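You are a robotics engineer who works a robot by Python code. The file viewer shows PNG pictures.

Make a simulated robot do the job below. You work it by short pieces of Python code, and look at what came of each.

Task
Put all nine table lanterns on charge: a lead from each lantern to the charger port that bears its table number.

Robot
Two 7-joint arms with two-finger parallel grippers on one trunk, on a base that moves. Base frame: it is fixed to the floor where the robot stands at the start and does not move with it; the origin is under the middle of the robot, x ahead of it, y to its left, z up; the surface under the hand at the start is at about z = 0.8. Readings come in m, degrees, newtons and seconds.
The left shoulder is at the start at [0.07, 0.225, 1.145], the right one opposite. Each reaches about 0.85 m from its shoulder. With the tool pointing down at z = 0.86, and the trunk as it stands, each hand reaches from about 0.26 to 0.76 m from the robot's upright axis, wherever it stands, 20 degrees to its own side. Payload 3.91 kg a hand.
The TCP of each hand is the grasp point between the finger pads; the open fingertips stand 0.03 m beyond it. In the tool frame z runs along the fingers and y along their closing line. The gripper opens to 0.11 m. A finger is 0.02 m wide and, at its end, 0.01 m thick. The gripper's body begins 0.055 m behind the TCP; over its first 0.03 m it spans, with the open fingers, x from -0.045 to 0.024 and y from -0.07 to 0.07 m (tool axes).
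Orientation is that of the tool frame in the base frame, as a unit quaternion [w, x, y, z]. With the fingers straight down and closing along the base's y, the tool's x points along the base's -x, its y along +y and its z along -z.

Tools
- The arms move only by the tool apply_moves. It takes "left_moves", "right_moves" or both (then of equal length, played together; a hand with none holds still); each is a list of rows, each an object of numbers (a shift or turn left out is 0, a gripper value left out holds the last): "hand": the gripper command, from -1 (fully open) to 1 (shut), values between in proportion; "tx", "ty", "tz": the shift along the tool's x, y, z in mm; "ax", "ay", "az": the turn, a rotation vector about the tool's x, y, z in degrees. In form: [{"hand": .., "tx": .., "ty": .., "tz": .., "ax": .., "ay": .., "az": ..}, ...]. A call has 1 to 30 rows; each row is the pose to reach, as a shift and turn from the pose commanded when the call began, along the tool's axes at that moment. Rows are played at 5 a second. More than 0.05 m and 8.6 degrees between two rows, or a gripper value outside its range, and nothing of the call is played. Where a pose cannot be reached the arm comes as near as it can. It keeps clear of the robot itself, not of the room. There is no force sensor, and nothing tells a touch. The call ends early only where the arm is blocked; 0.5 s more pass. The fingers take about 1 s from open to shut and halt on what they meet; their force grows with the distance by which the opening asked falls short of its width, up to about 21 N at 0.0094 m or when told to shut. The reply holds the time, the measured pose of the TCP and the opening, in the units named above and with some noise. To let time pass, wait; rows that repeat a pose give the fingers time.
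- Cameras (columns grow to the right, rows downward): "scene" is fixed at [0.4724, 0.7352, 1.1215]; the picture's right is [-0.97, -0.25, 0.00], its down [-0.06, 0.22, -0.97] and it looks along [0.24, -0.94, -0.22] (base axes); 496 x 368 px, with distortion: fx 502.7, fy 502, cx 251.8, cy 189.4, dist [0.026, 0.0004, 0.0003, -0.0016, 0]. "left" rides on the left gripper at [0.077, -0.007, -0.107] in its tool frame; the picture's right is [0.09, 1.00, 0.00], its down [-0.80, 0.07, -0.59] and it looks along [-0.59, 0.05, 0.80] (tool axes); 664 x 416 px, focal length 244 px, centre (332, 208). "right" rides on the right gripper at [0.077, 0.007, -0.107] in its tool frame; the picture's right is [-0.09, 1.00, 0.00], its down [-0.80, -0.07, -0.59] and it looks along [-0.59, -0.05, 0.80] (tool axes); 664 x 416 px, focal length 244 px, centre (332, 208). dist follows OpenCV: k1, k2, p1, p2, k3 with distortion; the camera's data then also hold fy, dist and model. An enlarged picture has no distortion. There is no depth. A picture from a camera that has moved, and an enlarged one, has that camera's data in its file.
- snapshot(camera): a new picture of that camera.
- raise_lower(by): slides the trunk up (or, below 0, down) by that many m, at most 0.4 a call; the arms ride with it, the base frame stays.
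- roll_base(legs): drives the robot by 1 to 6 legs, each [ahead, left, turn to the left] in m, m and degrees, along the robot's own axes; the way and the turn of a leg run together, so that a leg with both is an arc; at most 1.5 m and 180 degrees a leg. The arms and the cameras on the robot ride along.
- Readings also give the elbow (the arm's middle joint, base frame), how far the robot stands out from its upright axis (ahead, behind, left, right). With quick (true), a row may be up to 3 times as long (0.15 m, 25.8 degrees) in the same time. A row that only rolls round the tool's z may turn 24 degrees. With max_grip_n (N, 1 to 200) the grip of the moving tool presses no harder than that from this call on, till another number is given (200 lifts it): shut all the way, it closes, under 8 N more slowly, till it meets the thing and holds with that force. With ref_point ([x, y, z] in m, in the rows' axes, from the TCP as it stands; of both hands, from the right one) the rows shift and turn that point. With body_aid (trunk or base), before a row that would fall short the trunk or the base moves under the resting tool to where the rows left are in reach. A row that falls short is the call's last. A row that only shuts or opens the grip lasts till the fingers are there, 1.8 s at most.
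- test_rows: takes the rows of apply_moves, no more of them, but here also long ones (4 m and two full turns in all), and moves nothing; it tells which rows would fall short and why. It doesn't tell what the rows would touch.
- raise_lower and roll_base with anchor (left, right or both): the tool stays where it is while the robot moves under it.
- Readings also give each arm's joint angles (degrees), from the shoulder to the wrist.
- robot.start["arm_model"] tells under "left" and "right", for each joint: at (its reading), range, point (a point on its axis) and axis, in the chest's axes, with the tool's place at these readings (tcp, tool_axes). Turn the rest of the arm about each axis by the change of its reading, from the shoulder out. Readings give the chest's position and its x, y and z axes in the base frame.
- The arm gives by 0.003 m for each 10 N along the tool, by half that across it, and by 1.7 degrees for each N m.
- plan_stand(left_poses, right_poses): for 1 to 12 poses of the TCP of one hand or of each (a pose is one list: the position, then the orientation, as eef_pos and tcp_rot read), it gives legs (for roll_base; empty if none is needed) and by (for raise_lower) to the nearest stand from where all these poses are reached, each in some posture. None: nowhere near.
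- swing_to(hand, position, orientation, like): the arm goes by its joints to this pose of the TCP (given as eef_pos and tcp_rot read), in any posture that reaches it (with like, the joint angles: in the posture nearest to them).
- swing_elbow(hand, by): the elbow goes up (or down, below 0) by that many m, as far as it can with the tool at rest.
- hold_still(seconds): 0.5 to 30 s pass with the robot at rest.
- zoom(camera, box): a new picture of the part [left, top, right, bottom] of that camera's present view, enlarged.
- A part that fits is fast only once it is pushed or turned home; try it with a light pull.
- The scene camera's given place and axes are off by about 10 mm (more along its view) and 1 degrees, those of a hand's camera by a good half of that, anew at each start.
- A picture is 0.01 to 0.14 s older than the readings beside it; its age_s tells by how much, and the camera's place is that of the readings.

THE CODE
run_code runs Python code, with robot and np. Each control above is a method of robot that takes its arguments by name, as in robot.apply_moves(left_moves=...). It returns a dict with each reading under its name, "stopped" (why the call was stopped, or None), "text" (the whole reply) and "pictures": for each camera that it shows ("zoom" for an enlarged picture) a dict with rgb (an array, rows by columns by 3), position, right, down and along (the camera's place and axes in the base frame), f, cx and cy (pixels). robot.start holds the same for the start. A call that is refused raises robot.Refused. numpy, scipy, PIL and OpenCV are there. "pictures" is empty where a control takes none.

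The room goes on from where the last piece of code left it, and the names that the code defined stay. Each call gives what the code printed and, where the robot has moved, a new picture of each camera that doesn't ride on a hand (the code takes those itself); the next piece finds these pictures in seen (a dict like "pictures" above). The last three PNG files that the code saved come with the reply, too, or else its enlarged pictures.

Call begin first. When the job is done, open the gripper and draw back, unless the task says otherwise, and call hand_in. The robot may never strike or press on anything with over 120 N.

Request:
begin()

```text
The code runs in /workdir/runs/start0.
t: 0.0
left_eef_pos: [0.5535, 0.1997, 1.1541]
left_tcp_rot: [0.0, 0.001, 1.0, 0.0]
left_opening: 0.1099
left_joint angles: [144.7, 11.1, -143.6, 68.2, -83.8, 61.7, 123.5]
left_elbow: [0.2547, 0.272, 1.3767]
right_eef_pos: [0.4083, -0.245, 1.1413]
right_tcp_rot: [0.0, 0.0, 1.0, 0.0]
right_opening: 0.1099
right_joint angles: [-10.1, 146.3, 35.1, 110.3, -77.0, 55.7, 141.1]
right_elbow: [0.1299, -0.381, 1.3935]
trunk travel left (down, up): [-0.64, 0.3]
robot x, y, heading: [0.0017, -0.0012, -0.0]
stands out: [0.604, 0.265, 0.347, 0.461]
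chest position: [0.0047, -0.0012, 1.145]
chest axes: [[1.0, 0.0, -0.0038], [0.0, 1.0, 0.0005], [0.0038, -0.0005, 1.0]]
at 0 s; pictures: scene
```

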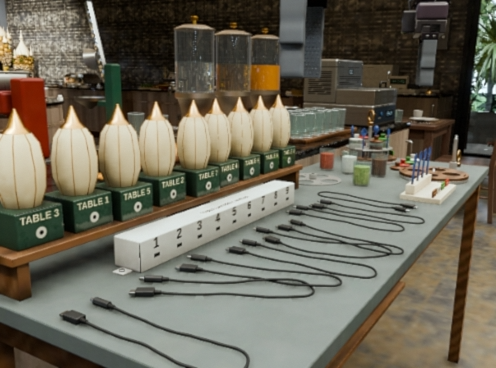

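```python
from PIL import Image
import cv2, json
print({k:(v if k not in('pictures',) else list(v)) for k,v in robot.start.items()})
def save(p,name,s=1):
    im=Image.fromarray(p['rgb'])
    if s!=1: im=im.resize((int(im.width*s),int(im.height*s)),Image.LANCZOS)
    im.save(name)
l=robot.snapshot(camera='left'); r=robot.snapshot(camera='right')
print(l['text'])
L=l['pictures']['left'];R=r['pictures']['right']
print({k:v for k,v in L.items() if k!='rgb'})
save(L,'l.png',2);save(R,'r.png',2)
z=robot.zoom(camera='scene',box=[0,100,330,368])
print({k:v for k,v in z['pictures']['zoom'].items() if k!='rgb'}, z['pictures']['zoom']['rgb'].shape)
save(z['pictures']['zoom'],'z.png')
```

```text
{'stopped': None, 'text': 't: 0.0\nleft_eef_pos: [0.5535, 0.1997, 1.1541]\nleft_tcp_rot: [0.0, 0.001, 1.0, 0.0]\nleft_opening: 0.1099\nleft_joint angles: [144.7, 11.1, -143.6, 68.2, -83.8, 61.7, 123.5]\nleft_elbow: [0.2547, 0.272, 1.3767]\nright_eef_pos: [0.4083, -0.245, 1.1413]\nright_tcp_rot: [0.0, 0.0, 1.0, 0.0]\nright_opening: 0.1099\nright_joint angles: [-10.1, 146.3, 35.1, 110.3, -77.0, 55.7, 141.1]\nright_elbow: [0.1299, -0.381, 1.3935]\ntrunk travel left (down, up): [-0.64, 0.3]\nrobot x, y, heading: [0.0017, -0.0012, -0.0]\nstands out: [0.604, 0.265, 0.347, 0.461]\nchest position: [0.0047, -0.0012, 1.145]\nchest axes: [[1.0, 0.0, -0.0038], [0.0, 1.0, 0.0005], [0.0038, -0.0005, 1.0]]', 't': 0.0, 'left_eef_pos': [0.5535, 0.1997, 1.1541], 'left_tcp_rot': [0.0, 0.001, 1.0, 0.0], 'left_opening': 0.1099, 'left_joint angles': [144.7, 11.1, -143.6, 68.2, -83.8, 61.7, 123.5], 'left_elbow': [0.2547, 0.272, 1.3767], 'right_eef_pos': [0.4083, -0.245, 1.1413], 'right_tcp_rot': [0.0, 0.0, 1.0, 0.0], 'right_opening': 0.1099, 'right_joint angles': [-10.1, 146.3, 35.1, 110.3, -77.0, 55.7, 141.1],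 'right_elbow': [0.1299, -0.381, 1.3935], 'trunk travel left (down, up)': [-0.64, 0.3], 'robot x, y, heading': [0.0017, -0.0012, -0.0], 'stands out': [0.604, 0.265, 0.347, 0.461], 'chest position': [0.0047, -0.0012, 1.145], 'chest axes': [[1.0, 0.0, -0.0038], [0.0, 1.0, 0.0005], [0.0038, -0.0005, 1.0]], 'pictures': ['scene', 'right', 'left'], 'arm_model': {'left': {'at': [144.65, 11.07, -143.59, 68.22, -83.76, 61.74, 123.54], 'range': [[-66.0, 170.0], [-23.0, 147.0], [-147.0, 147.0], [2.0, 144.0], [-84.0, 84.0], [-115.0, 115.0], [-172.0, 172.0]], 'point': [[0.0657, 0.1555, 0.0004], [0.0657, 0.2255, 0.0003], [0.1165, 0.2429, 0.0726], [0.2496, 0.2716, 0.2337], [0.5059, 0.1457, 0.2384], [0.5427, 0.2007, 0.2031], [0.5431, 0.2007, 0.1482]], 'axis': [[0.0, -1.0, 0.0005], [-0.8179, 0.0003, 0.5754], [-0.5647, -0.1924, -0.8025], [0.3966, 0.7895, -0.4684], [-0.2558, -0.395, -0.8824], [-0.8333, 0.5527, -0.0058], [-0.0068, 0.0004, 1.0]], 'slides': [False, False, False, False, False, False, False], 'tcp': [0.544, 0.2006, 0.0132], 'tool_axes': [[-1.0, 0.0003, -0.0068], [0.0003, 1.0, -0.0004], [0.0068, -0.0004, -1.0]]}, 'right': {'at': [-10.11, 146.33, 35.15, 110.34, -77.01, 55.7, 141.15], 'range': [[-66.0, 170.0], [-23.0, 147.0], [-147.0, 147.0], [2.0, 144.0], [-84.0, 84.0], [-115.0, 115.0], [-172.0, 172.0]], 'point': [[0.0657, -0.1545, 0.0005], [0.0657, -0.2245, 0.0006], [0.0785, -0.2743, 0.0744], [0.1258, -0.3811, 0.2501], [0.3502, -0.2052, 0.2318], [0.3987, -0.2441, 0.1899], [0.3991, -0.2442, 0.1349]], 'axis': [[0.0, -1.0, 0.0005], [-0.9851, 0.0001, 0.1719], [0.143, -0.554, 0.8201], [-0.4892, 0.6808, 0.5452], [0.4332, -0.3529, 0.8293], [0.6276, 0.7785, 0.0035], [0.0067, -0.001, -1.0]], 'slides': [False, False, False, False, False, False, False], 'tcp': [0.4, -0.2443, -0.0001], 'tool_axes':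 [[-1.0, 0.0004, -0.0067], [0.0005, 1.0, -0.0009], [0.0067, -0.001, -1.0]]}}}
taken
{'position': array([0.476 , 0.1914, 1.2603]), 'right': array([-0.0893,  0.996 ,  0.002 ]), 'down': array([0.8017, 0.0707, 0.5935]), 'along': array([ 0.591 ,  0.0546, -0.8048]), 'f': 243.9, 'cx': 332.0, 'cy': 208.0, 'age_s': 0.038}
{'position': array([0.4724, 0.7352, 1.1215]), 'right': array([-0.9686, -0.2486,  0.    ]), 'down': array([-0.0558,  0.2172, -0.9745]), 'along': array([ 0.2423, -0.9439, -0.2243]), 'f': 692.7, 'cx': 352.6, 'cy': 123.2, 'age_s': 0.031} (369, 496, 3)
at 0 s; pictures: l.png, r.png, z.png
```

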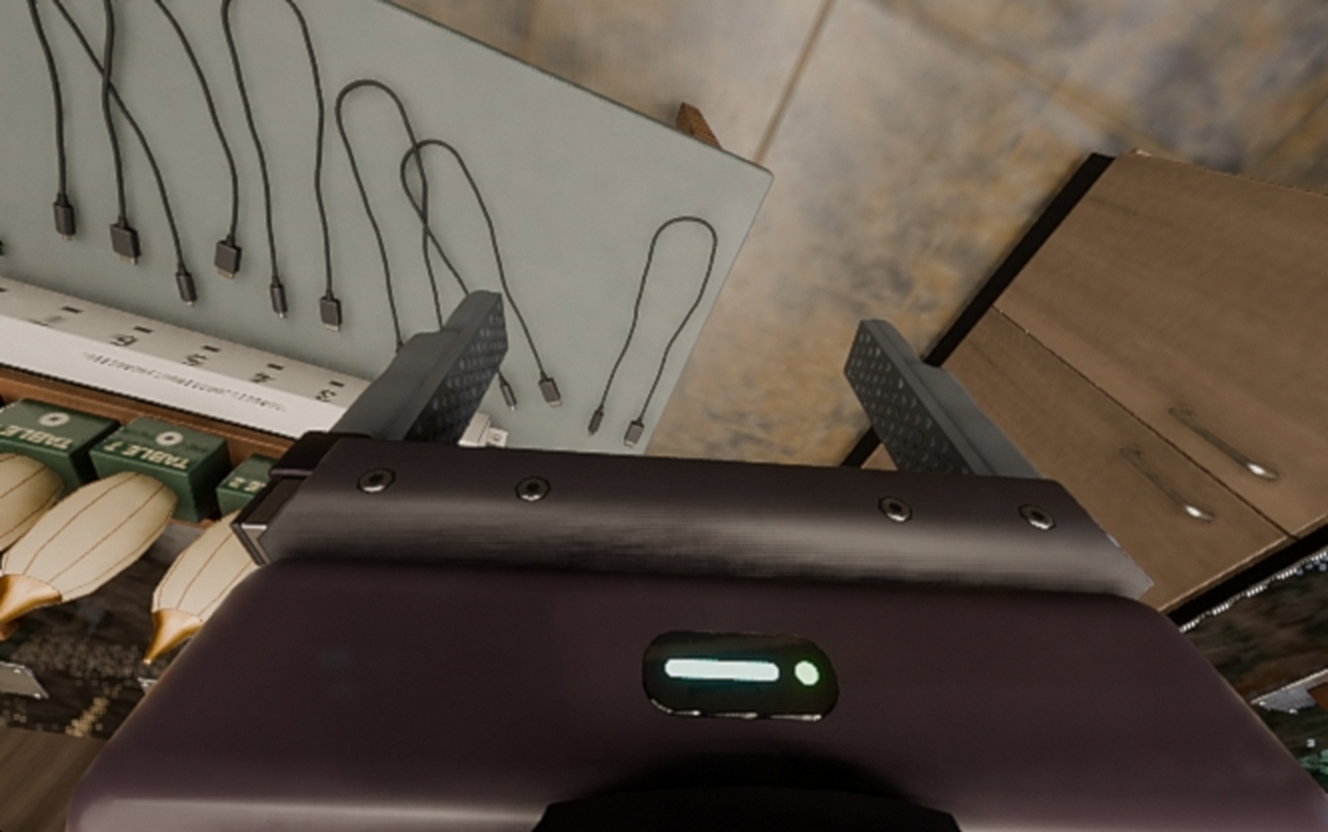

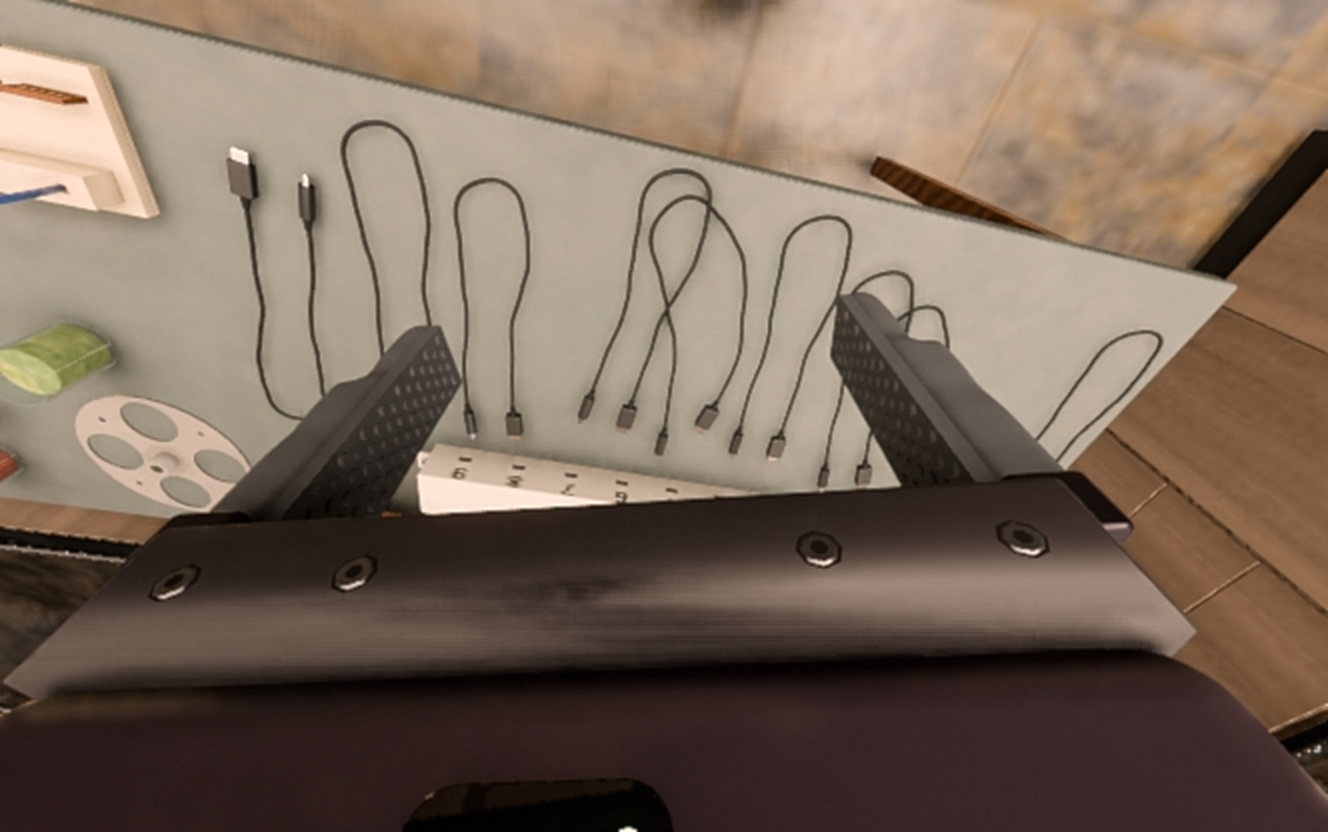

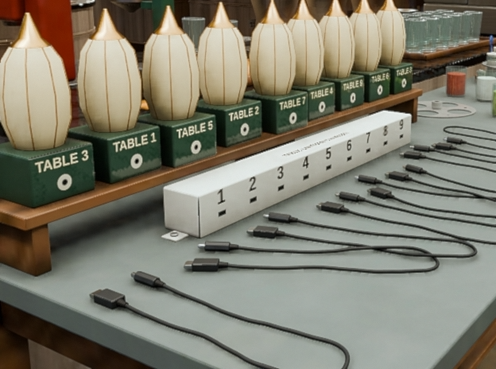

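```python
from scipy.spatial.transform import Rotation as Rot
def ray(p,u,v):
    d=p['along']+p['right']*(u-p['cx'])/p['f']+p['down']*(v-p['cy'])/p.get('fy',p['f'])
    return d/np.linalg.norm(d)
def onz(p,u,v,z):
    d=ray(p,u,v); return p['position']+d*(z-p['position'][2])/d[2]
def proj(p,X):
    X=np.asarray(X,float)-p['position']
    w=X@p['along']
    return np.stack([p['cx']+p['f']*(X@p['right'])/w,p['cy']+p.get('fy',p['f'])*(X@p['down'])/w],-1)
def ortho(p,z,xr,yr,res):
    xs=np.arange(xr[1],xr[0],-res); ys=np.arange(yr[1],yr[0],-res)
    Y,X=np.meshgrid(ys,xs); P=np.stack([X,Y,np.full_like(X,z)],-1)
    uv=proj(p,P).astype(np.float32)
    uv[((P-p['position'])@p['along'])<0.01]=-10
    return cv2.remap(p['rgb'],uv[...,0],uv[...,1],cv2.INTER_CUBIC)
a=ortho(L,0.8,(0.2,1.0),(-0.7,0.7),0.001); b=ortho(R,0.8,(0.2,1.0),(-0.7,0.7),0.001)
Image.fromarray(np.vstack([a,b])).save('o.png')
z=robot.zoom(camera='scene',box=[150,130,320,256]);save(z['pictures']['zoom'],'z1.png',2)
z=robot.zoom(camera='scene',box=[0,170,200,318]);save(z['pictures']['zoom'],'z2.png',2)
```

```text
at 0 s; pictures: o.png, z1.png, z2.png
```

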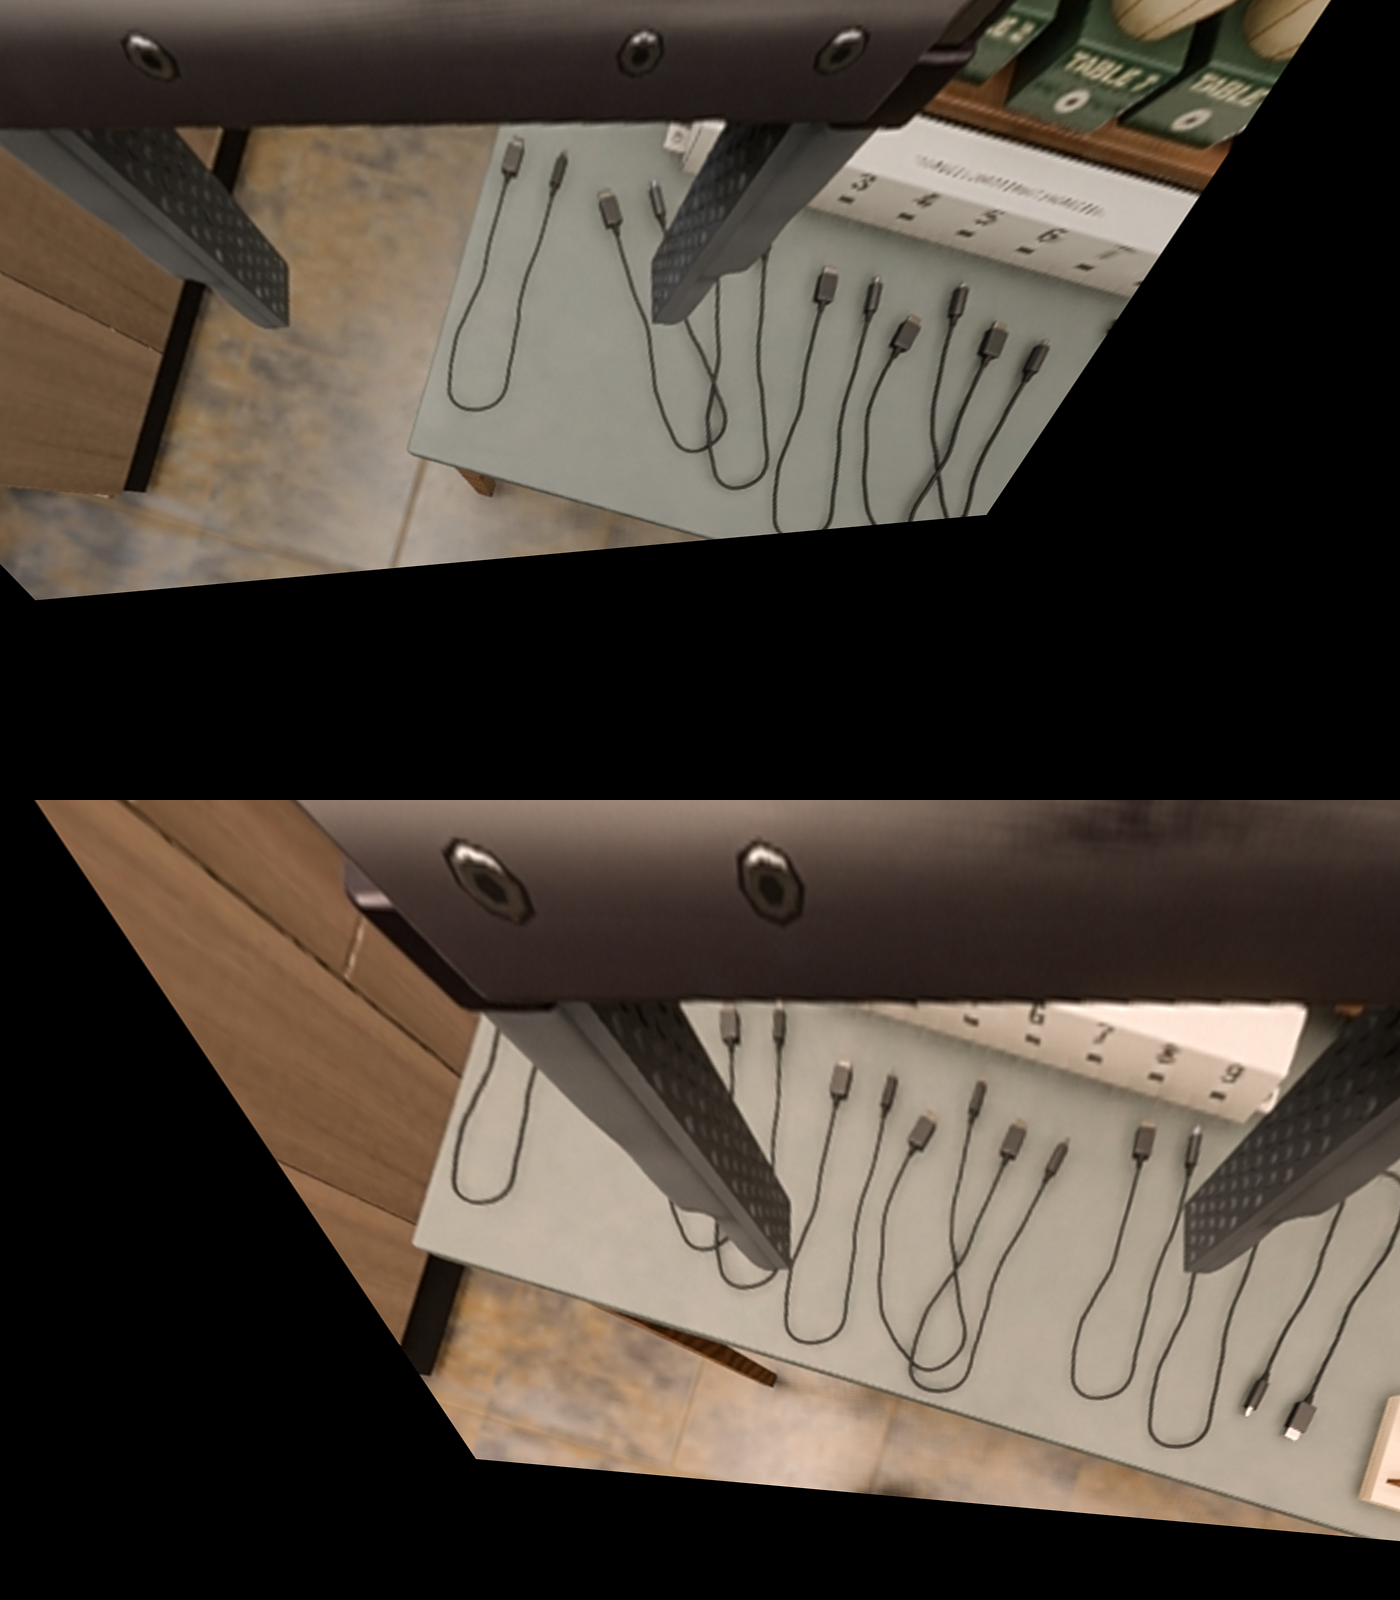

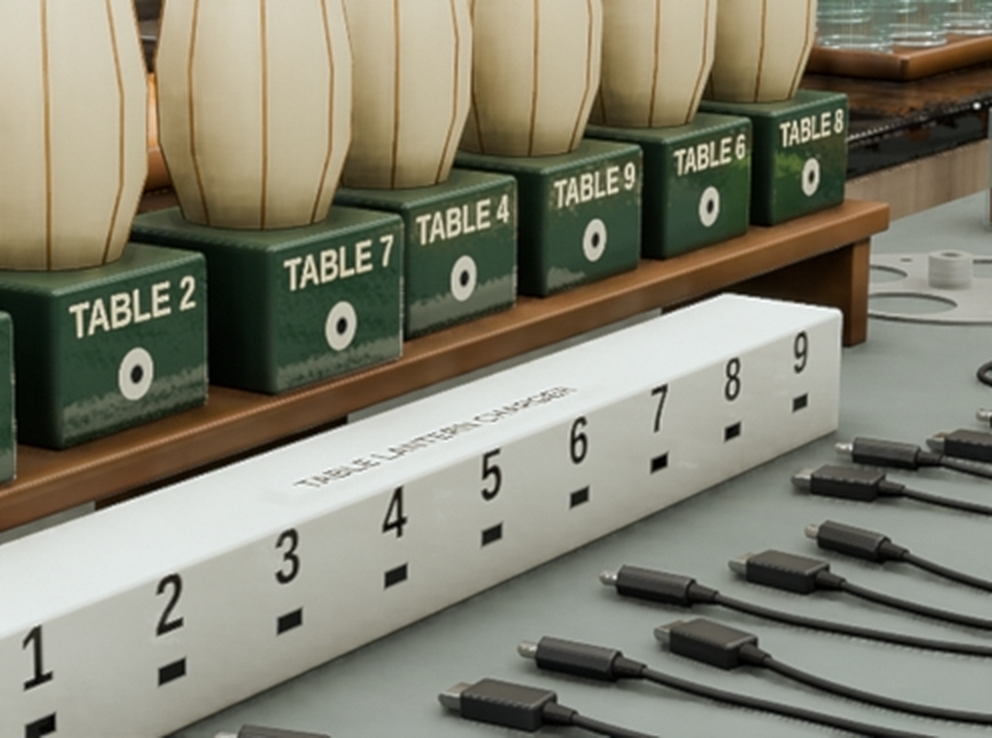

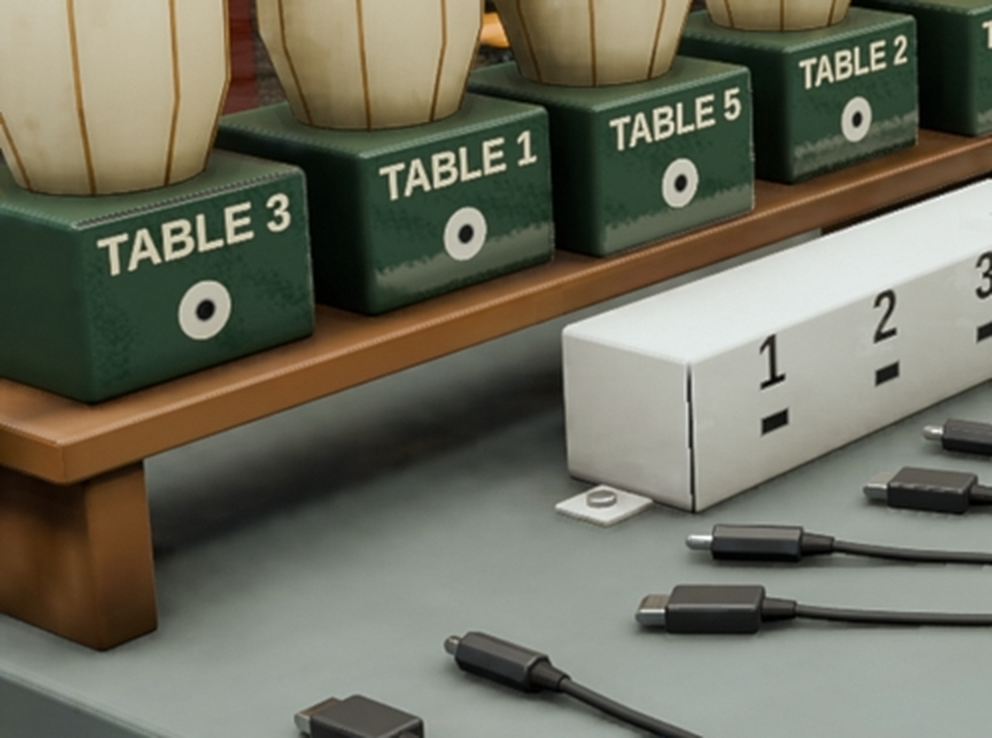

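```python
import time
ST={'r':robot.start}
def upd(r):
    ST['r']=r
    if r.get('stopped'): print('STOPPED:',r['stopped'])
    return r
def q2R(q): return Rot.from_quat([q[1],q[2],q[3],q[0]])
def R2q(R):
    q=R.as_quat(); return [float(q[3]),float(q[0]),float(q[1]),float(q[2])]
def pose(h,r=None):
    r=r or ST['r']; return np.array(r[h+'_eef_pos']),q2R(r[h+'_tcp_rot'])
r=upd(robot.roll_base(legs=[[0,0,-16.6]]))
print(r['text']); print(r.keys())
s=robot.snapshot(camera='left'); print(s.keys())
print(robot.test_rows(left_moves=[{'tz':50}]))
```

```text
t: 1.2
left_eef_pos: [0.5856, 0.0314, 1.1537]
left_tcp_rot: [-0.001, 0.145, 0.989, 0.002]
left_opening: 0.1099
left_joint angles: [144.6, 10.8, -143.8, 68.0, -83.9, 62.0, 123.2]
left_elbow: [0.3211, 0.1835, 1.3763]
right_eef_pos: [0.3197, -0.3535, 1.1404]
right_tcp_rot: [0.0, 0.145, 0.989, 0.001]
right_opening: 0.1099
right_joint angles: [-10.1, 146.3, 35.1, 110.3, -77.0, 55.7, 141.1]
right_elbow: [0.014, -0.4063, 1.3955]
trunk travel left (down, up): [-0.64, 0.3]
robot x, y, heading: [0.0007, 0.0024, -17.0]
stands out: [0.604, 0.265, 0.343, 0.463]
chest position: [0.0025, -0.0032, 1.1446]
chest axes: [[0.9584, -0.2854, -0.0035], [0.2854, 0.9584, 0.002], [0.0028, -0.0029, 1.0]]
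dict_keys(['stopped', 'text', 't', 'left_eef_pos', 'left_tcp_rot', 'left_opening', 'left_joint angles', 'left_elbow', 'right_eef_pos', 'right_tcp_rot', 'right_opening', 'right_joint angles', 'right_elbow', 'trunk travel left (down, up)', 'robot x, y, heading', 'stands out', 'chest position', 'chest axes', 'pictures'])
dict_keys(['stopped', 'text', 'taken', 'pictures'])
{'stopped': None, 'text': 'every row is in reach', 'every row is in reach': '', 'pictures': {}}
at 1 s; pictures: scene
```

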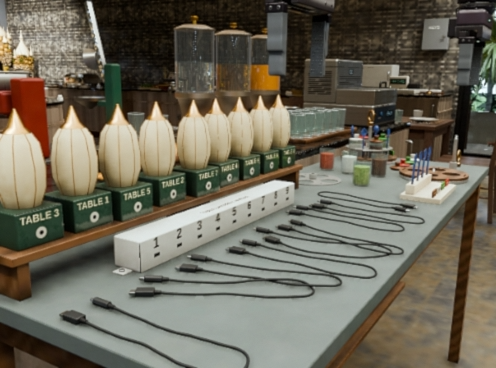

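```python
TH=-16.6
RT=Rot.from_euler('z',TH,degrees=True)
def toT(p): return RT.inv().apply(p)
def toB(p): return RT.apply(p)
R0=Rot.from_matrix(np.array([[-1,0,0],[0,1,0],[0,0,-1.]]))
def ori(tilt=0,yaw=0,roll=0):
    # table frame; tilt: fingers forward; roll about the forward (plug) axis
    return Rot.from_euler('z',yaw,degrees=True)*Rot.from_euler('x',roll,degrees=True)*Rot.from_euler('y',-tilt,degrees=True)*R0
def poseT(h,r=None):
    p,R=pose(h,r); return toT(p),RT.inv()*R
def eul(R):
    y,r,t=(R*R0.inv()).as_euler('ZXY',degrees=True); return np.round([-t,y,r],2)
def mkrows(p0,Ra,wps,step=0.04,astep=7.5):
    rows=[];pp,Rp=p0,Ra
    for (p,R) in wps:
        p=np.asarray(p,float)
        dr=(Rp.inv()*R).as_rotvec()
        n=max(1,int(np.ceil(np.linalg.norm(p-pp)/step)),int(np.ceil(np.degrees(np.linalg.norm(dr))/astep)))
        for i in range(1,n+1):
            pi=pp+(p-pp)*i/n; Ri=Rp*Rot.from_rotvec(dr*i/n)
            t=Ra.inv().apply(pi-p0)*1000; a=np.degrees((Ra.inv()*Ri).as_rotvec())
            rows.append(dict(tx=float(t[0]),ty=float(t[1]),tz=float(t[2]),ax=float(a[0]),ay=float(a[1]),az=float(a[2])))
        pp,Rp=p,R
    return rows
def status(h=None):
    r=ST['r']
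    for hh in ([h] if h else ['left','right']):
        p,R=poseT(hh); print(hh,np.round(p,4),eul(R),'open',r[hh+'_opening'],'j',r[hh+'_joint angles'],'elb',np.round(toT(r[hh+'_elbow']),3))
def go(h,p,R=None,step=0.04,astep=7.5,hand=None,via=(),quiet=False,**kw):
    p0,Ra=poseT(h)
    if R is None: R=Ra
    rows=mkrows(p0,Ra,list(via)+[(p,R)],step,astep)
    assert len(rows)<=30,len(rows)
    if hand is not None:
        for x in rows: x['hand']=hand
    r=upd(robot.apply_moves(**{h+'_moves':rows},**kw))
    p1,R1=poseT(h); e=np.linalg.norm(p1-np.asarray(p)); ea=np.degrees((R1.inv()*R).magnitude())
    if e>0.003 or ea>1.5: print('!! off by %.4f m %.1f deg'%(e,ea)); print(r['text'][:300])
    if not quiet: status(h)
    return r
def test(h,wps):
    p0,Ra=poseT(h)
    rows=mkrows(p0,Ra,wps,step=0.2,astep=30)
    return robot.test_rows(**{h+'_moves':rows})['text']
P=[]
for i in range(6):
    r=upd(robot.hold_still(seconds=0.5)); p,R=poseT('left'); P.append(np.r_[p,eul(R)])
print(np.array(P))
print(test('left',[([0.55,0.22,1.08],ori(25))]))
print(test('right',[([0.55,-0.25,1.08],ori(25))]))
```

```text
[[ 0.5526386   0.19949694  1.1539     -0.13       -0.08        0.1       ]
 [ 0.55264873  0.199813    1.1539     -0.13       -0.08        0.1       ]
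 [ 0.55262016  0.19990884  1.1539     -0.13       -0.08        0.1       ]
 [ 0.55264873  0.199813    1.1539     -0.13       -0.08        0.1       ]
 [ 0.55264873  0.199813    1.1539     -0.13       -0.08        0.1       ]
 [ 0.55264873  0.199813    1.1539     -0.13       -0.08        0.1       ]]
every row is in reach
every row is in reach
at 4 s; pictures: scene
```

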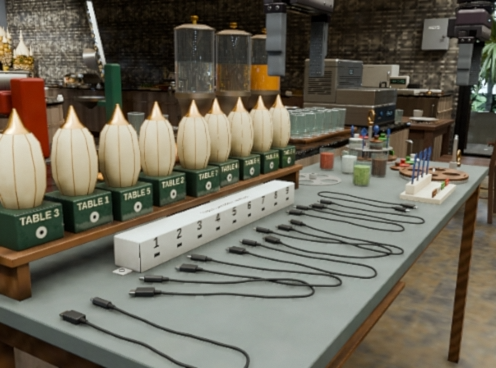

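```python
SHOTS=[]
def conv(p):
    q=dict(p)
    for k in('position','right','down','along'): q[k]=toT(np.asarray(p[k]))
    return q
def snap(h):
    p=conv(robot.snapshot(camera=h)['pictures'][h]); p['cam']=h
    if h!='scene': p['tcp']=poseT(h)
    SHOTS.append(p); p['id']=len(SHOTS)-1
    return p
def show(p,name,s=2):
    im=Image.fromarray(p['rgb'] if p.get('cam')=='scene' else p['rgb'][::-1,::-1])
    im=im.resize((int(im.width*s),int(im.height*s)),Image.LANCZOS); im.save(name)
go('left',[0.62,0.22,1.08],ori(25))
go('right',[0.62,-0.25,1.08],ori(25))
a=snap('left');b=snap('right');show(a,'l.png');show(b,'r.png')
```

```text
left [0.6174 0.2204 1.0812] [24.88 -0.03 -0.1 ] open 0.1099 j [135.7, 33.8, -126.6, 87.7, -65.9, 18.0, 142.2] elb [0.26  0.381 1.32 ]
right [ 0.621  -0.2499  1.0785] [24.63  0.11 -0.05] open 0.1099 j [-42.5, 143.7, 49.7, 87.4, -64.3, 19.2, 139.0] elb [ 0.248 -0.393  1.317]
at 8 s; pictures: scene, l.png, r.png
```

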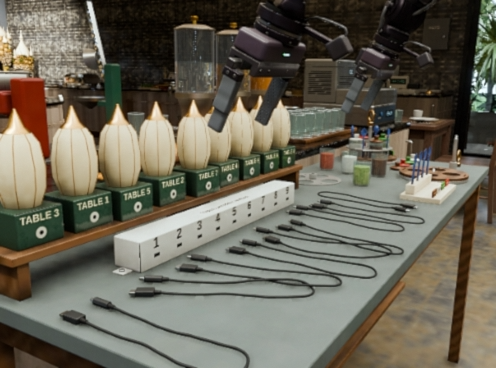

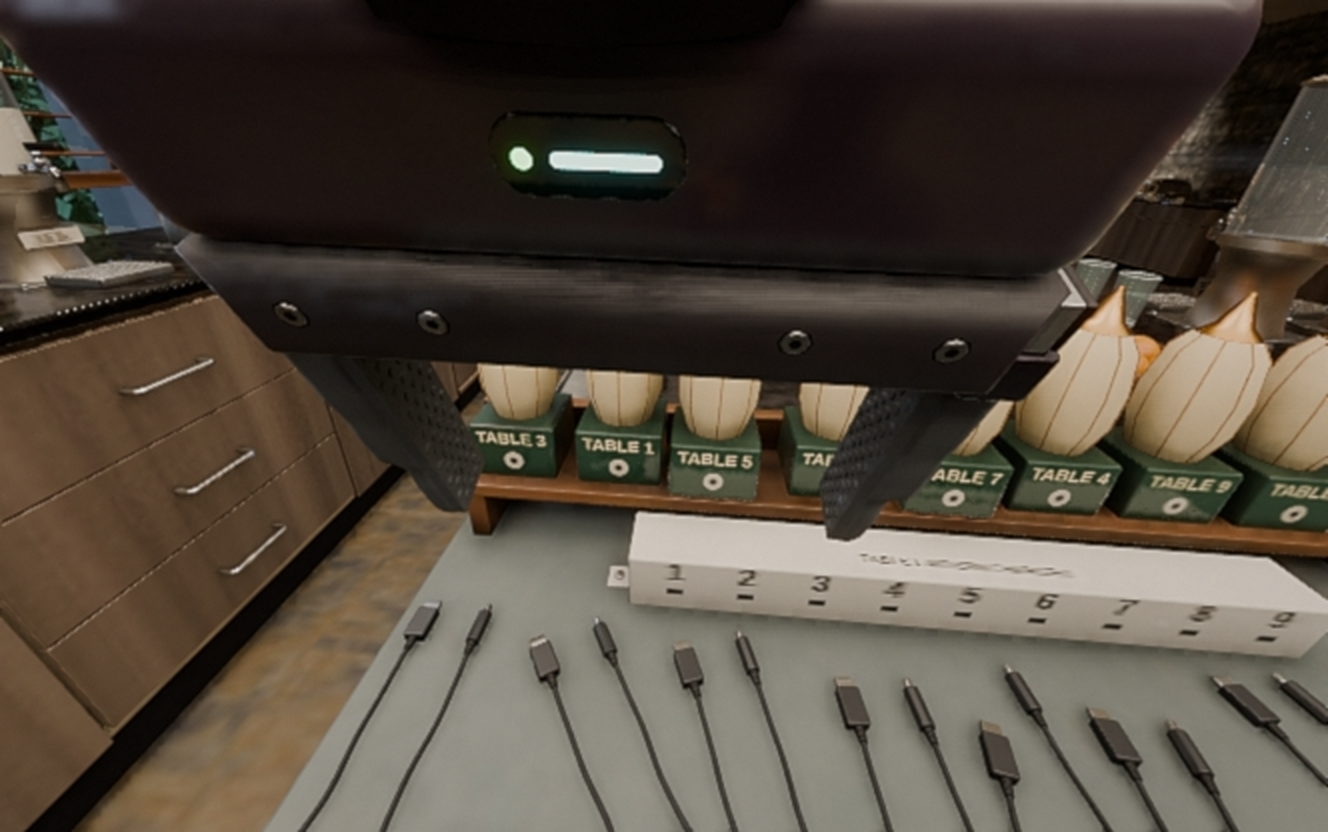

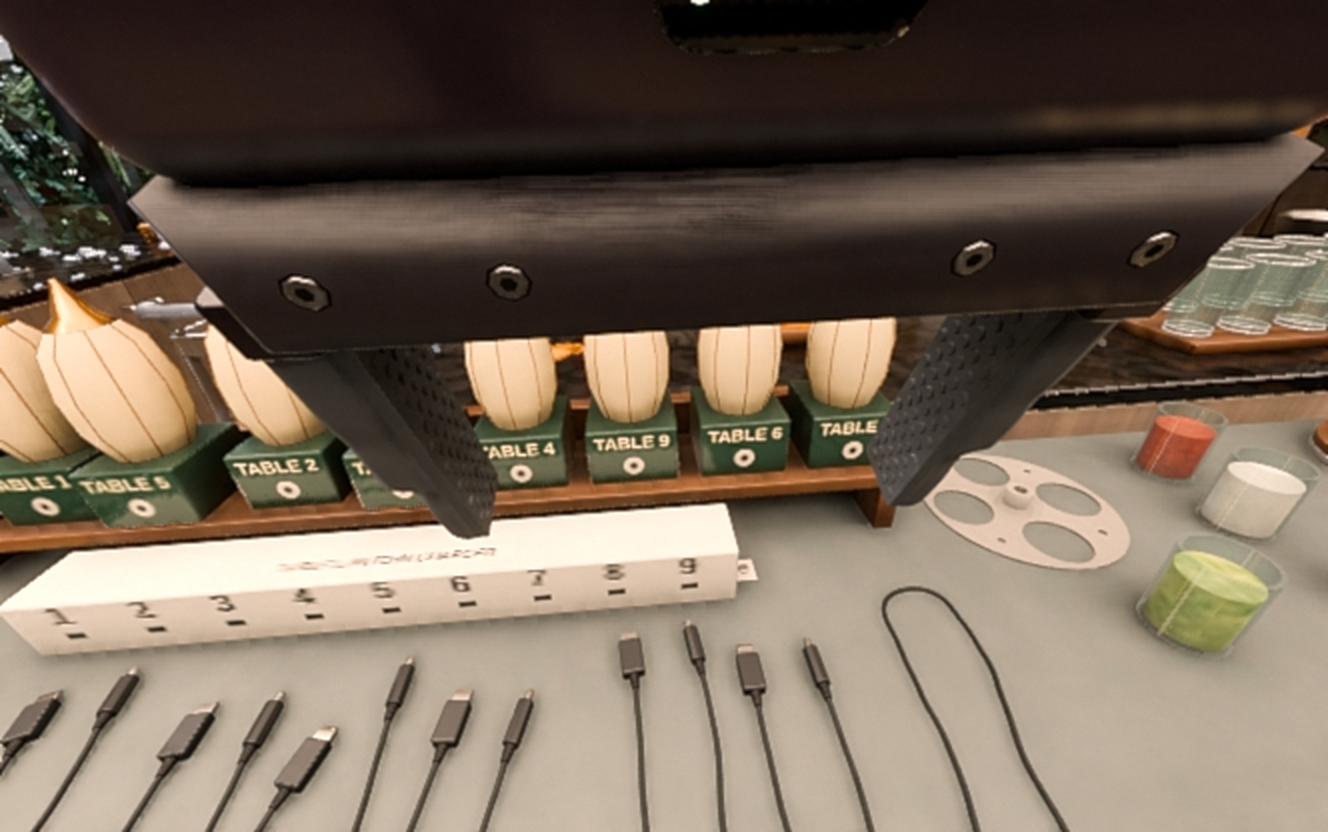

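```python
def d2p(x,y,s=2): return 664-x/s,416-y/s
def tri(obs):
    A=np.zeros((3,3));B=np.zeros(3)
    for p,(u,v) in obs:
        d=ray(p,u,v);M=np.eye(3)-np.outer(d,d);A+=M;B+=M@p['position']
    X=np.linalg.solve(A,B)
    return X,[float(np.linalg.norm(np.cross(X-p['position'],ray(p,*uv)))) for p,uv in obs]
pl=[(675,591),(745,597),(817,603),(889,608),(963,614),(1037,620),(1112,626),(1189,632),(1266,638)]
pr=[(76,635),(156,628),(236,622),(315,616),(391,609),(467,603),(542,597),(616,591),(689,585)]
F={}
for i in range(9):
    X,e=tri([(a,d2p(*pl[i])),(b,d2p(*pr[i]))]);F['p%d'%(i+1)]=X;print(i+1,X.round(4),np.round(e,4))
sl={3:(514,459),1:(618,467),5:(712,481),7:(953,497),4:(1058,497),9:(1177,505),6:(1293,513)}
sr={1:(44,505),5:(141,507),2:(288,490),4:(520,473),9:(633,465),6:(744,457),8:(853,449)}
for k in (1,5,4,9,6):
    X,e=tri([(a,d2p(*sl[k])),(b,d2p(*sr[k]))]);F['s%d'%k]=X;print('s',k,X.round(4),np.round(e,4))
zs=np.mean([F['s%d'%k][2] for k in (1,5,4,9,6)])
for k in (3,7): F['s%d'%k]=onz(a,*d2p(*sl[k]),zs);print(k,F['s%d'%k])
for k in (2,8): F['s%d'%k]=onz(b,*d2p(*sr[k]),zs);print(k,F['s%d'%k])
def zoom(h,uv,mag=6):
    W,H=(664,416) if h!='scene' else (496,368)
    w,hh=W/mag,H/mag
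    l=float(np.clip(uv[0]-w/2,0,W-w));t=float(np.clip(uv[1]-hh/2,0,H-hh))
    p=conv(robot.zoom(camera=h,box=[l,t,l+w,t+hh])['pictures']['zoom']);p['cam']=h
    if h!='scene': p['tcp']=poseT(h)
    return p
z=zoom('left',proj(a,F['p2']));print({k:v for k,v in z.items() if k!='rgb'},z['rgb'].shape,proj(a,F['p2']));show(z,'z1.png',1.5)
z=zoom('left',proj(a,F['s5']));show(z,'z2.png',1.5)
z=zoom('left',d2p(880,710));show(z,'z3.png',1.5)
```

```text
1 [0.7977 0.2167 0.8181] [0.0018 0.0018]
2 [0.7989 0.1572 0.8169] [0.0016 0.0016]
3 [0.8001 0.0963 0.8153] [0.0011 0.0011]
4 [0.8022 0.0354 0.8133] [0.0001 0.0001]
5 [ 0.8029 -0.0259  0.8131] [0. 0.]
6 [ 0.8046 -0.0877  0.8113] [0.0006 0.0006]
7 [ 0.8064 -0.1503  0.8094] [0.0011 0.0011]
8 [ 0.8078 -0.2136  0.8081] [0.0017 0.0017]
9 [ 0.8099 -0.2777  0.8061] [0.0022 0.0022]
s 1 [0.8797 0.2784 0.8866] [0.0042 0.0042]
s 5 [0.8697 0.1904 0.8851] [0.0032 0.0032]
s 4 [ 0.891  -0.1289  0.8793] [0.0008 0.0008]
s 9 [ 0.8927 -0.2352  0.8785] [0. 0.]
s 6 [ 0.8992 -0.3441  0.8744] [0.0006 0.0006]
3 [0.88061194 0.37940397 0.88076651]
7 [ 0.87468881 -0.02709628  0.88076651]
2 [0.89072246 0.08127439 0.88076651]
8 [ 0.88857326 -0.4482629   0.88076651]
{'position': array([0.50318446, 0.21522393, 1.1466    ]), 'right': array([-0.07990071,  0.99608766, -0.0381    ]), 'down': array([0.47675859, 0.07179669, 0.8761    ]), 'along': array([ 0.87537193,  0.05184432, -0.4807    ]), 'f': 1461.9, 'cx': 575.1, 'cy': 744.5, 'age_s': 0.034, 'cam': 'left', 'tcp': (array([0.61744327, 0.22048563, 1.0814    ]), Rotation.from_matrix(array([[-9.07253568e-01, -1.81813511e-03,  4.20580145e-01],
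                            [-1.75559574e-03,  9.99998315e-01,  5.35834954e-04],
                            [-4.20580410e-01, -2.52230539e-04, -9.07255231e-01]])))} (416, 664, 3) [291.46581429 118.50725797]
at 8 s; pictures: z1.png, z2.png, z3.png
```

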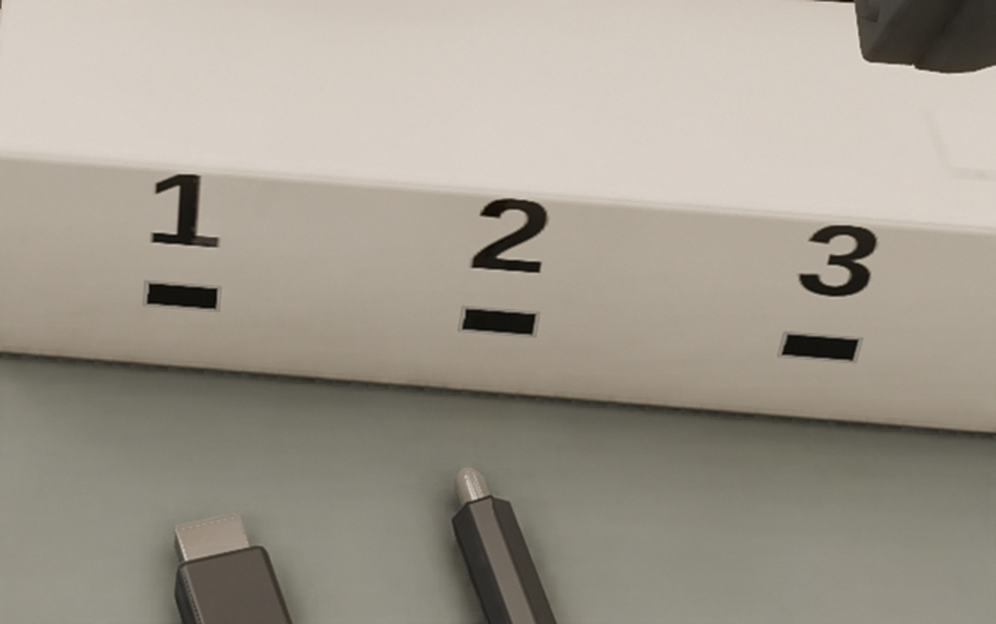

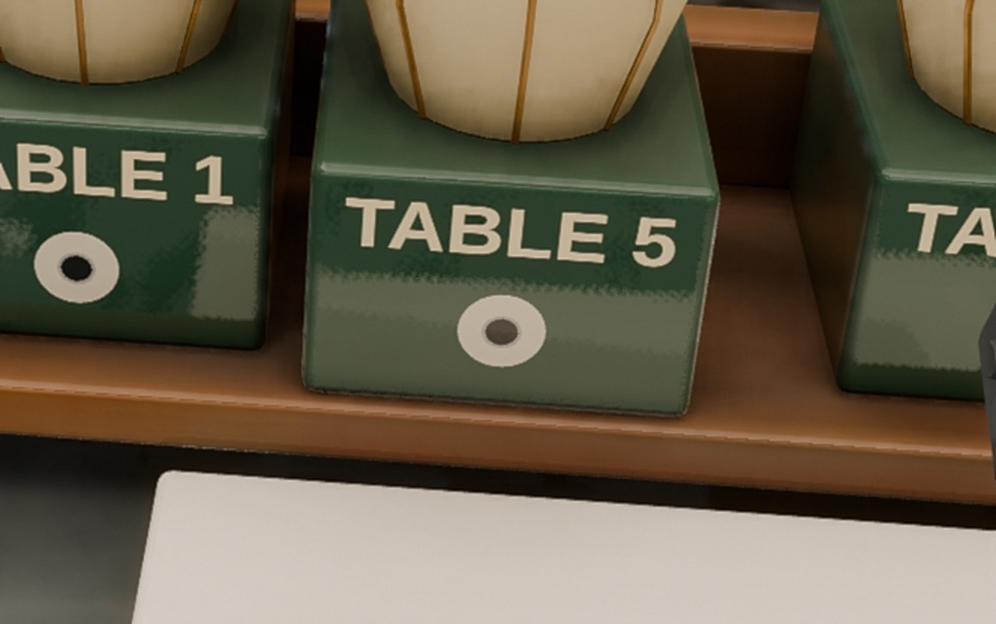

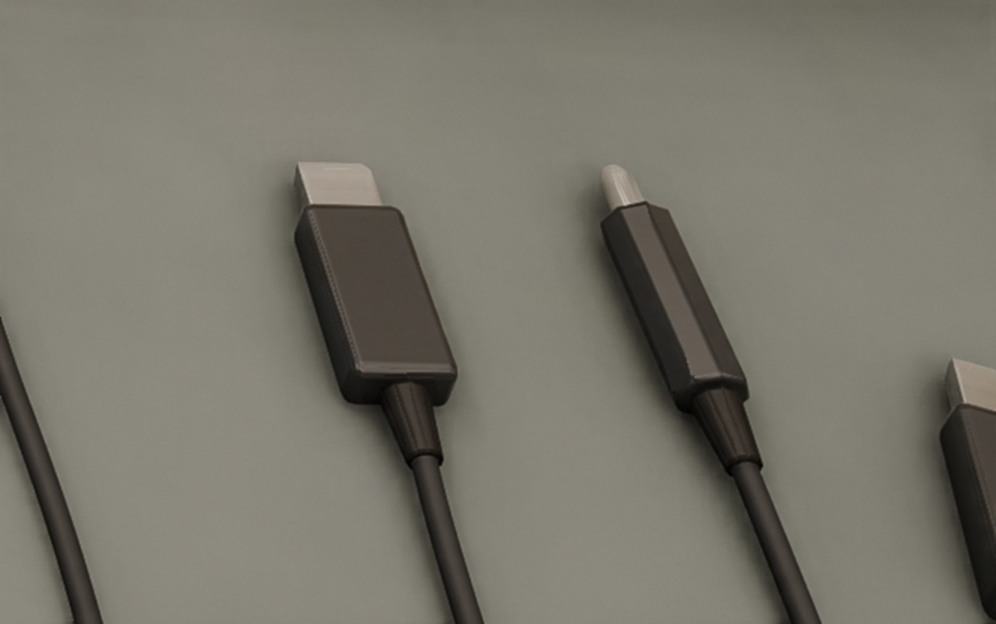

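```python
print(test('right',[([0.42,-0.2,1.12],ori(-20))]))
go('right',[0.42,-0.2,1.12],ori(-20))
c=snap('right');show(c,'r.png')
```

```text
right hand would fall short: row 1, 2 (row 1: joint 2, 5 at its end (1 is at the shoulder); short by 0.011 m and 3.0 degrees; the last pose is in reach with the trunk moved by 0.05 m; with body_aid the robot looks for a place from which the rows are in reach)
!! off by 0.1136 m 25.6 deg
t: 9.6
left_eef_pos: [0.6543, 0.0351, 1.0817]
left_tcp_rot: [0.213, 0.141, 0.966, -0.032]
left_opening: 0.1099
left_joint angles: [135.8, 34.0, -126.6, 87.9, -66.0, 18.0, 142.3]
left_elbow: [0.3571, 0.2873, 1.3208]
right_eef_pos: [0.4398, -0.3704, 1.0967]
right_tcp_rot: [0.048, 0.143, 0.988, -0.007]
right [ 0.5273 -0.2293  1.0967] [ 5.56  0.13 -0.01] open 0.1099 j [-39.7, 146.0, 54.4, 89.5, -83.5, 35.7, 135.9] elb [ 0.243 -0.377  1.338]
at 10 s; pictures: scene, r.png
```

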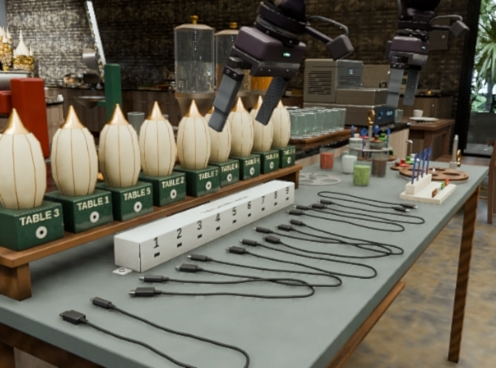

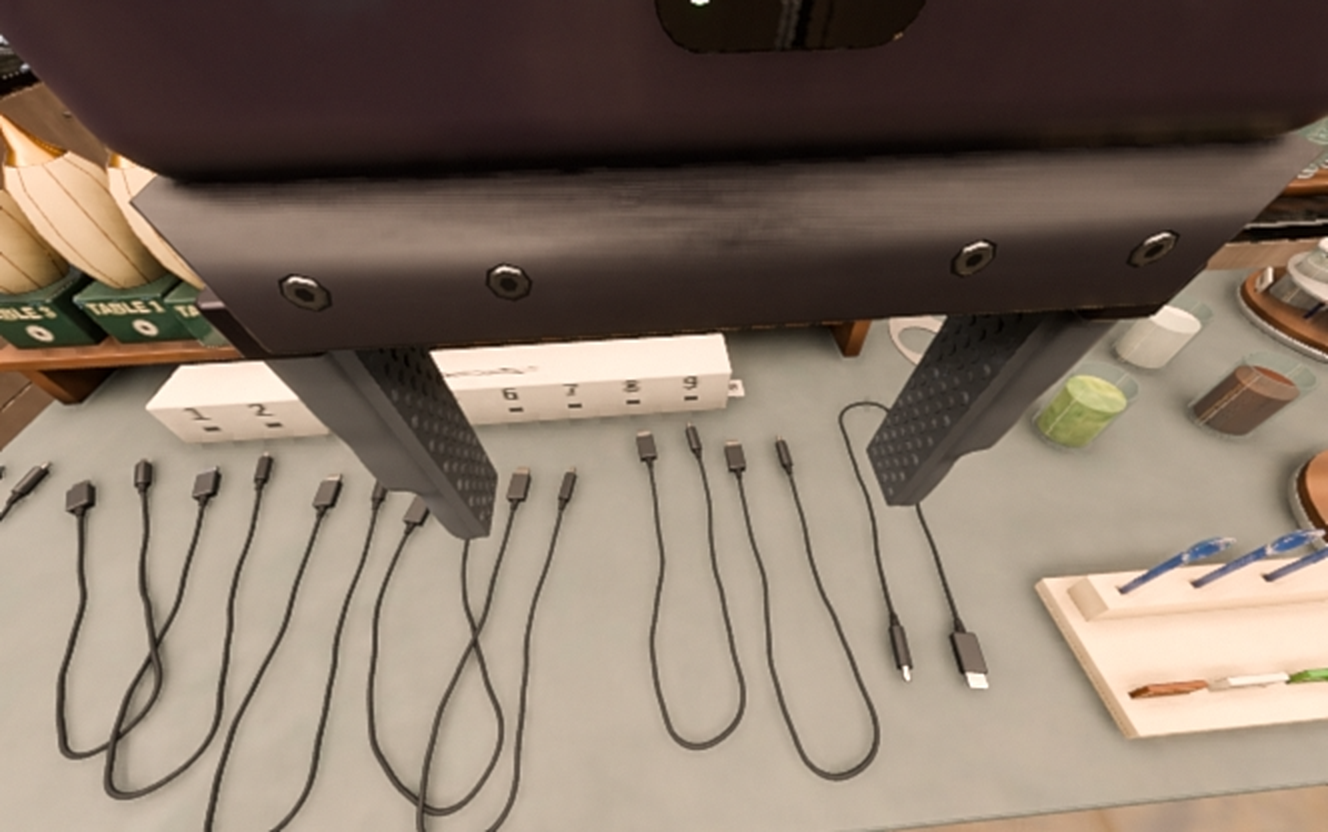

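```python
upd(robot.raise_lower(by=0.12)); status()
for p,t in [([0.42,-0.2,1.1],-20),([0.40,-0.2,1.05],-20),([0.38,-0.1,1.05],-15),([0.35,-0.25,1.05],-20)]:
    print(p,t,test('right',[(p,ori(t))]))
```

```text
left [0.6195 0.2221 1.2004] [ 2.487e+01  1.000e-01 -1.000e-02] open 0.1099 j [135.4, 34.2, -125.9, 87.8, -66.5, 17.6, 142.0] elb [0.26  0.382 1.439]
right [ 0.5289 -0.2286  1.2143] [ 5.44  0.14 -0.02] open 0.1099 j [-39.8, 145.9, 54.5, 89.5, -83.5, 35.5, 135.9] elb [ 0.242 -0.378  1.456]
[0.42, -0.2, 1.1] -20 every row is in reach
[0.4, -0.2, 1.05] -20 every row is in reach
[0.38, -0.1, 1.05] -15 right hand would fall short: row 2 (row 2: joint 1, 2, 5 at its end (1 is at the shoulder); short by 0.032 m and 3.0 degrees; another posture of the arm reaches the last pose; with body_aid the robot looks for a place from which the rows are in reach)
[0.35, -0.25, 1.05] -20 every row is in reach
at 12 s; pictures: scene
```

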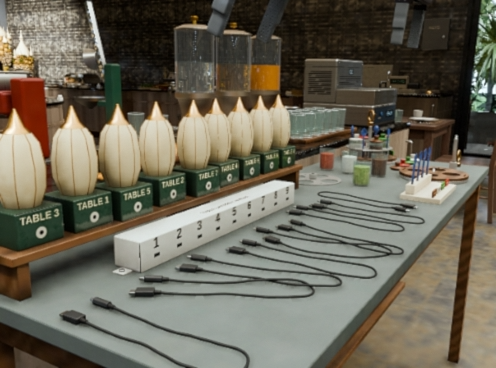

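```python
np.set_printoptions(suppress=True,linewidth=160)
go('right',[0.40,-0.2,1.05],ori(-20))
c=snap('right');show(c,'r.png')
```

```text
!! off by 0.0051 m 0.4 deg
t: 13.4
left_eef_pos: [0.656, 0.0356, 1.2017]
left_tcp_rot: [0.213, 0.141, 0.966, -0.032]
left_opening: 0.1099
left_joint angles: [135.4, 34.2, -125.9, 87.8, -66.5, 17.6, 142.0]
left_elbow: [0.3577, 0.2915, 1.4391]
right_eef_pos: [0.3234, -0.3058, 1.0543]
right_tcp_rot: [-0.169, 0.143, 0.975, 0.027]
right [ 0.3973 -0.2007  1.0543] [-19.7   -0.13   0.25] open 0.1099 j [-50.7, 144.2, 46.9, 110.1, -72.1, 41.2, 153.0] elb [ 0.275 -0.388  1.413]
at 13 s; pictures: scene, r.png
```

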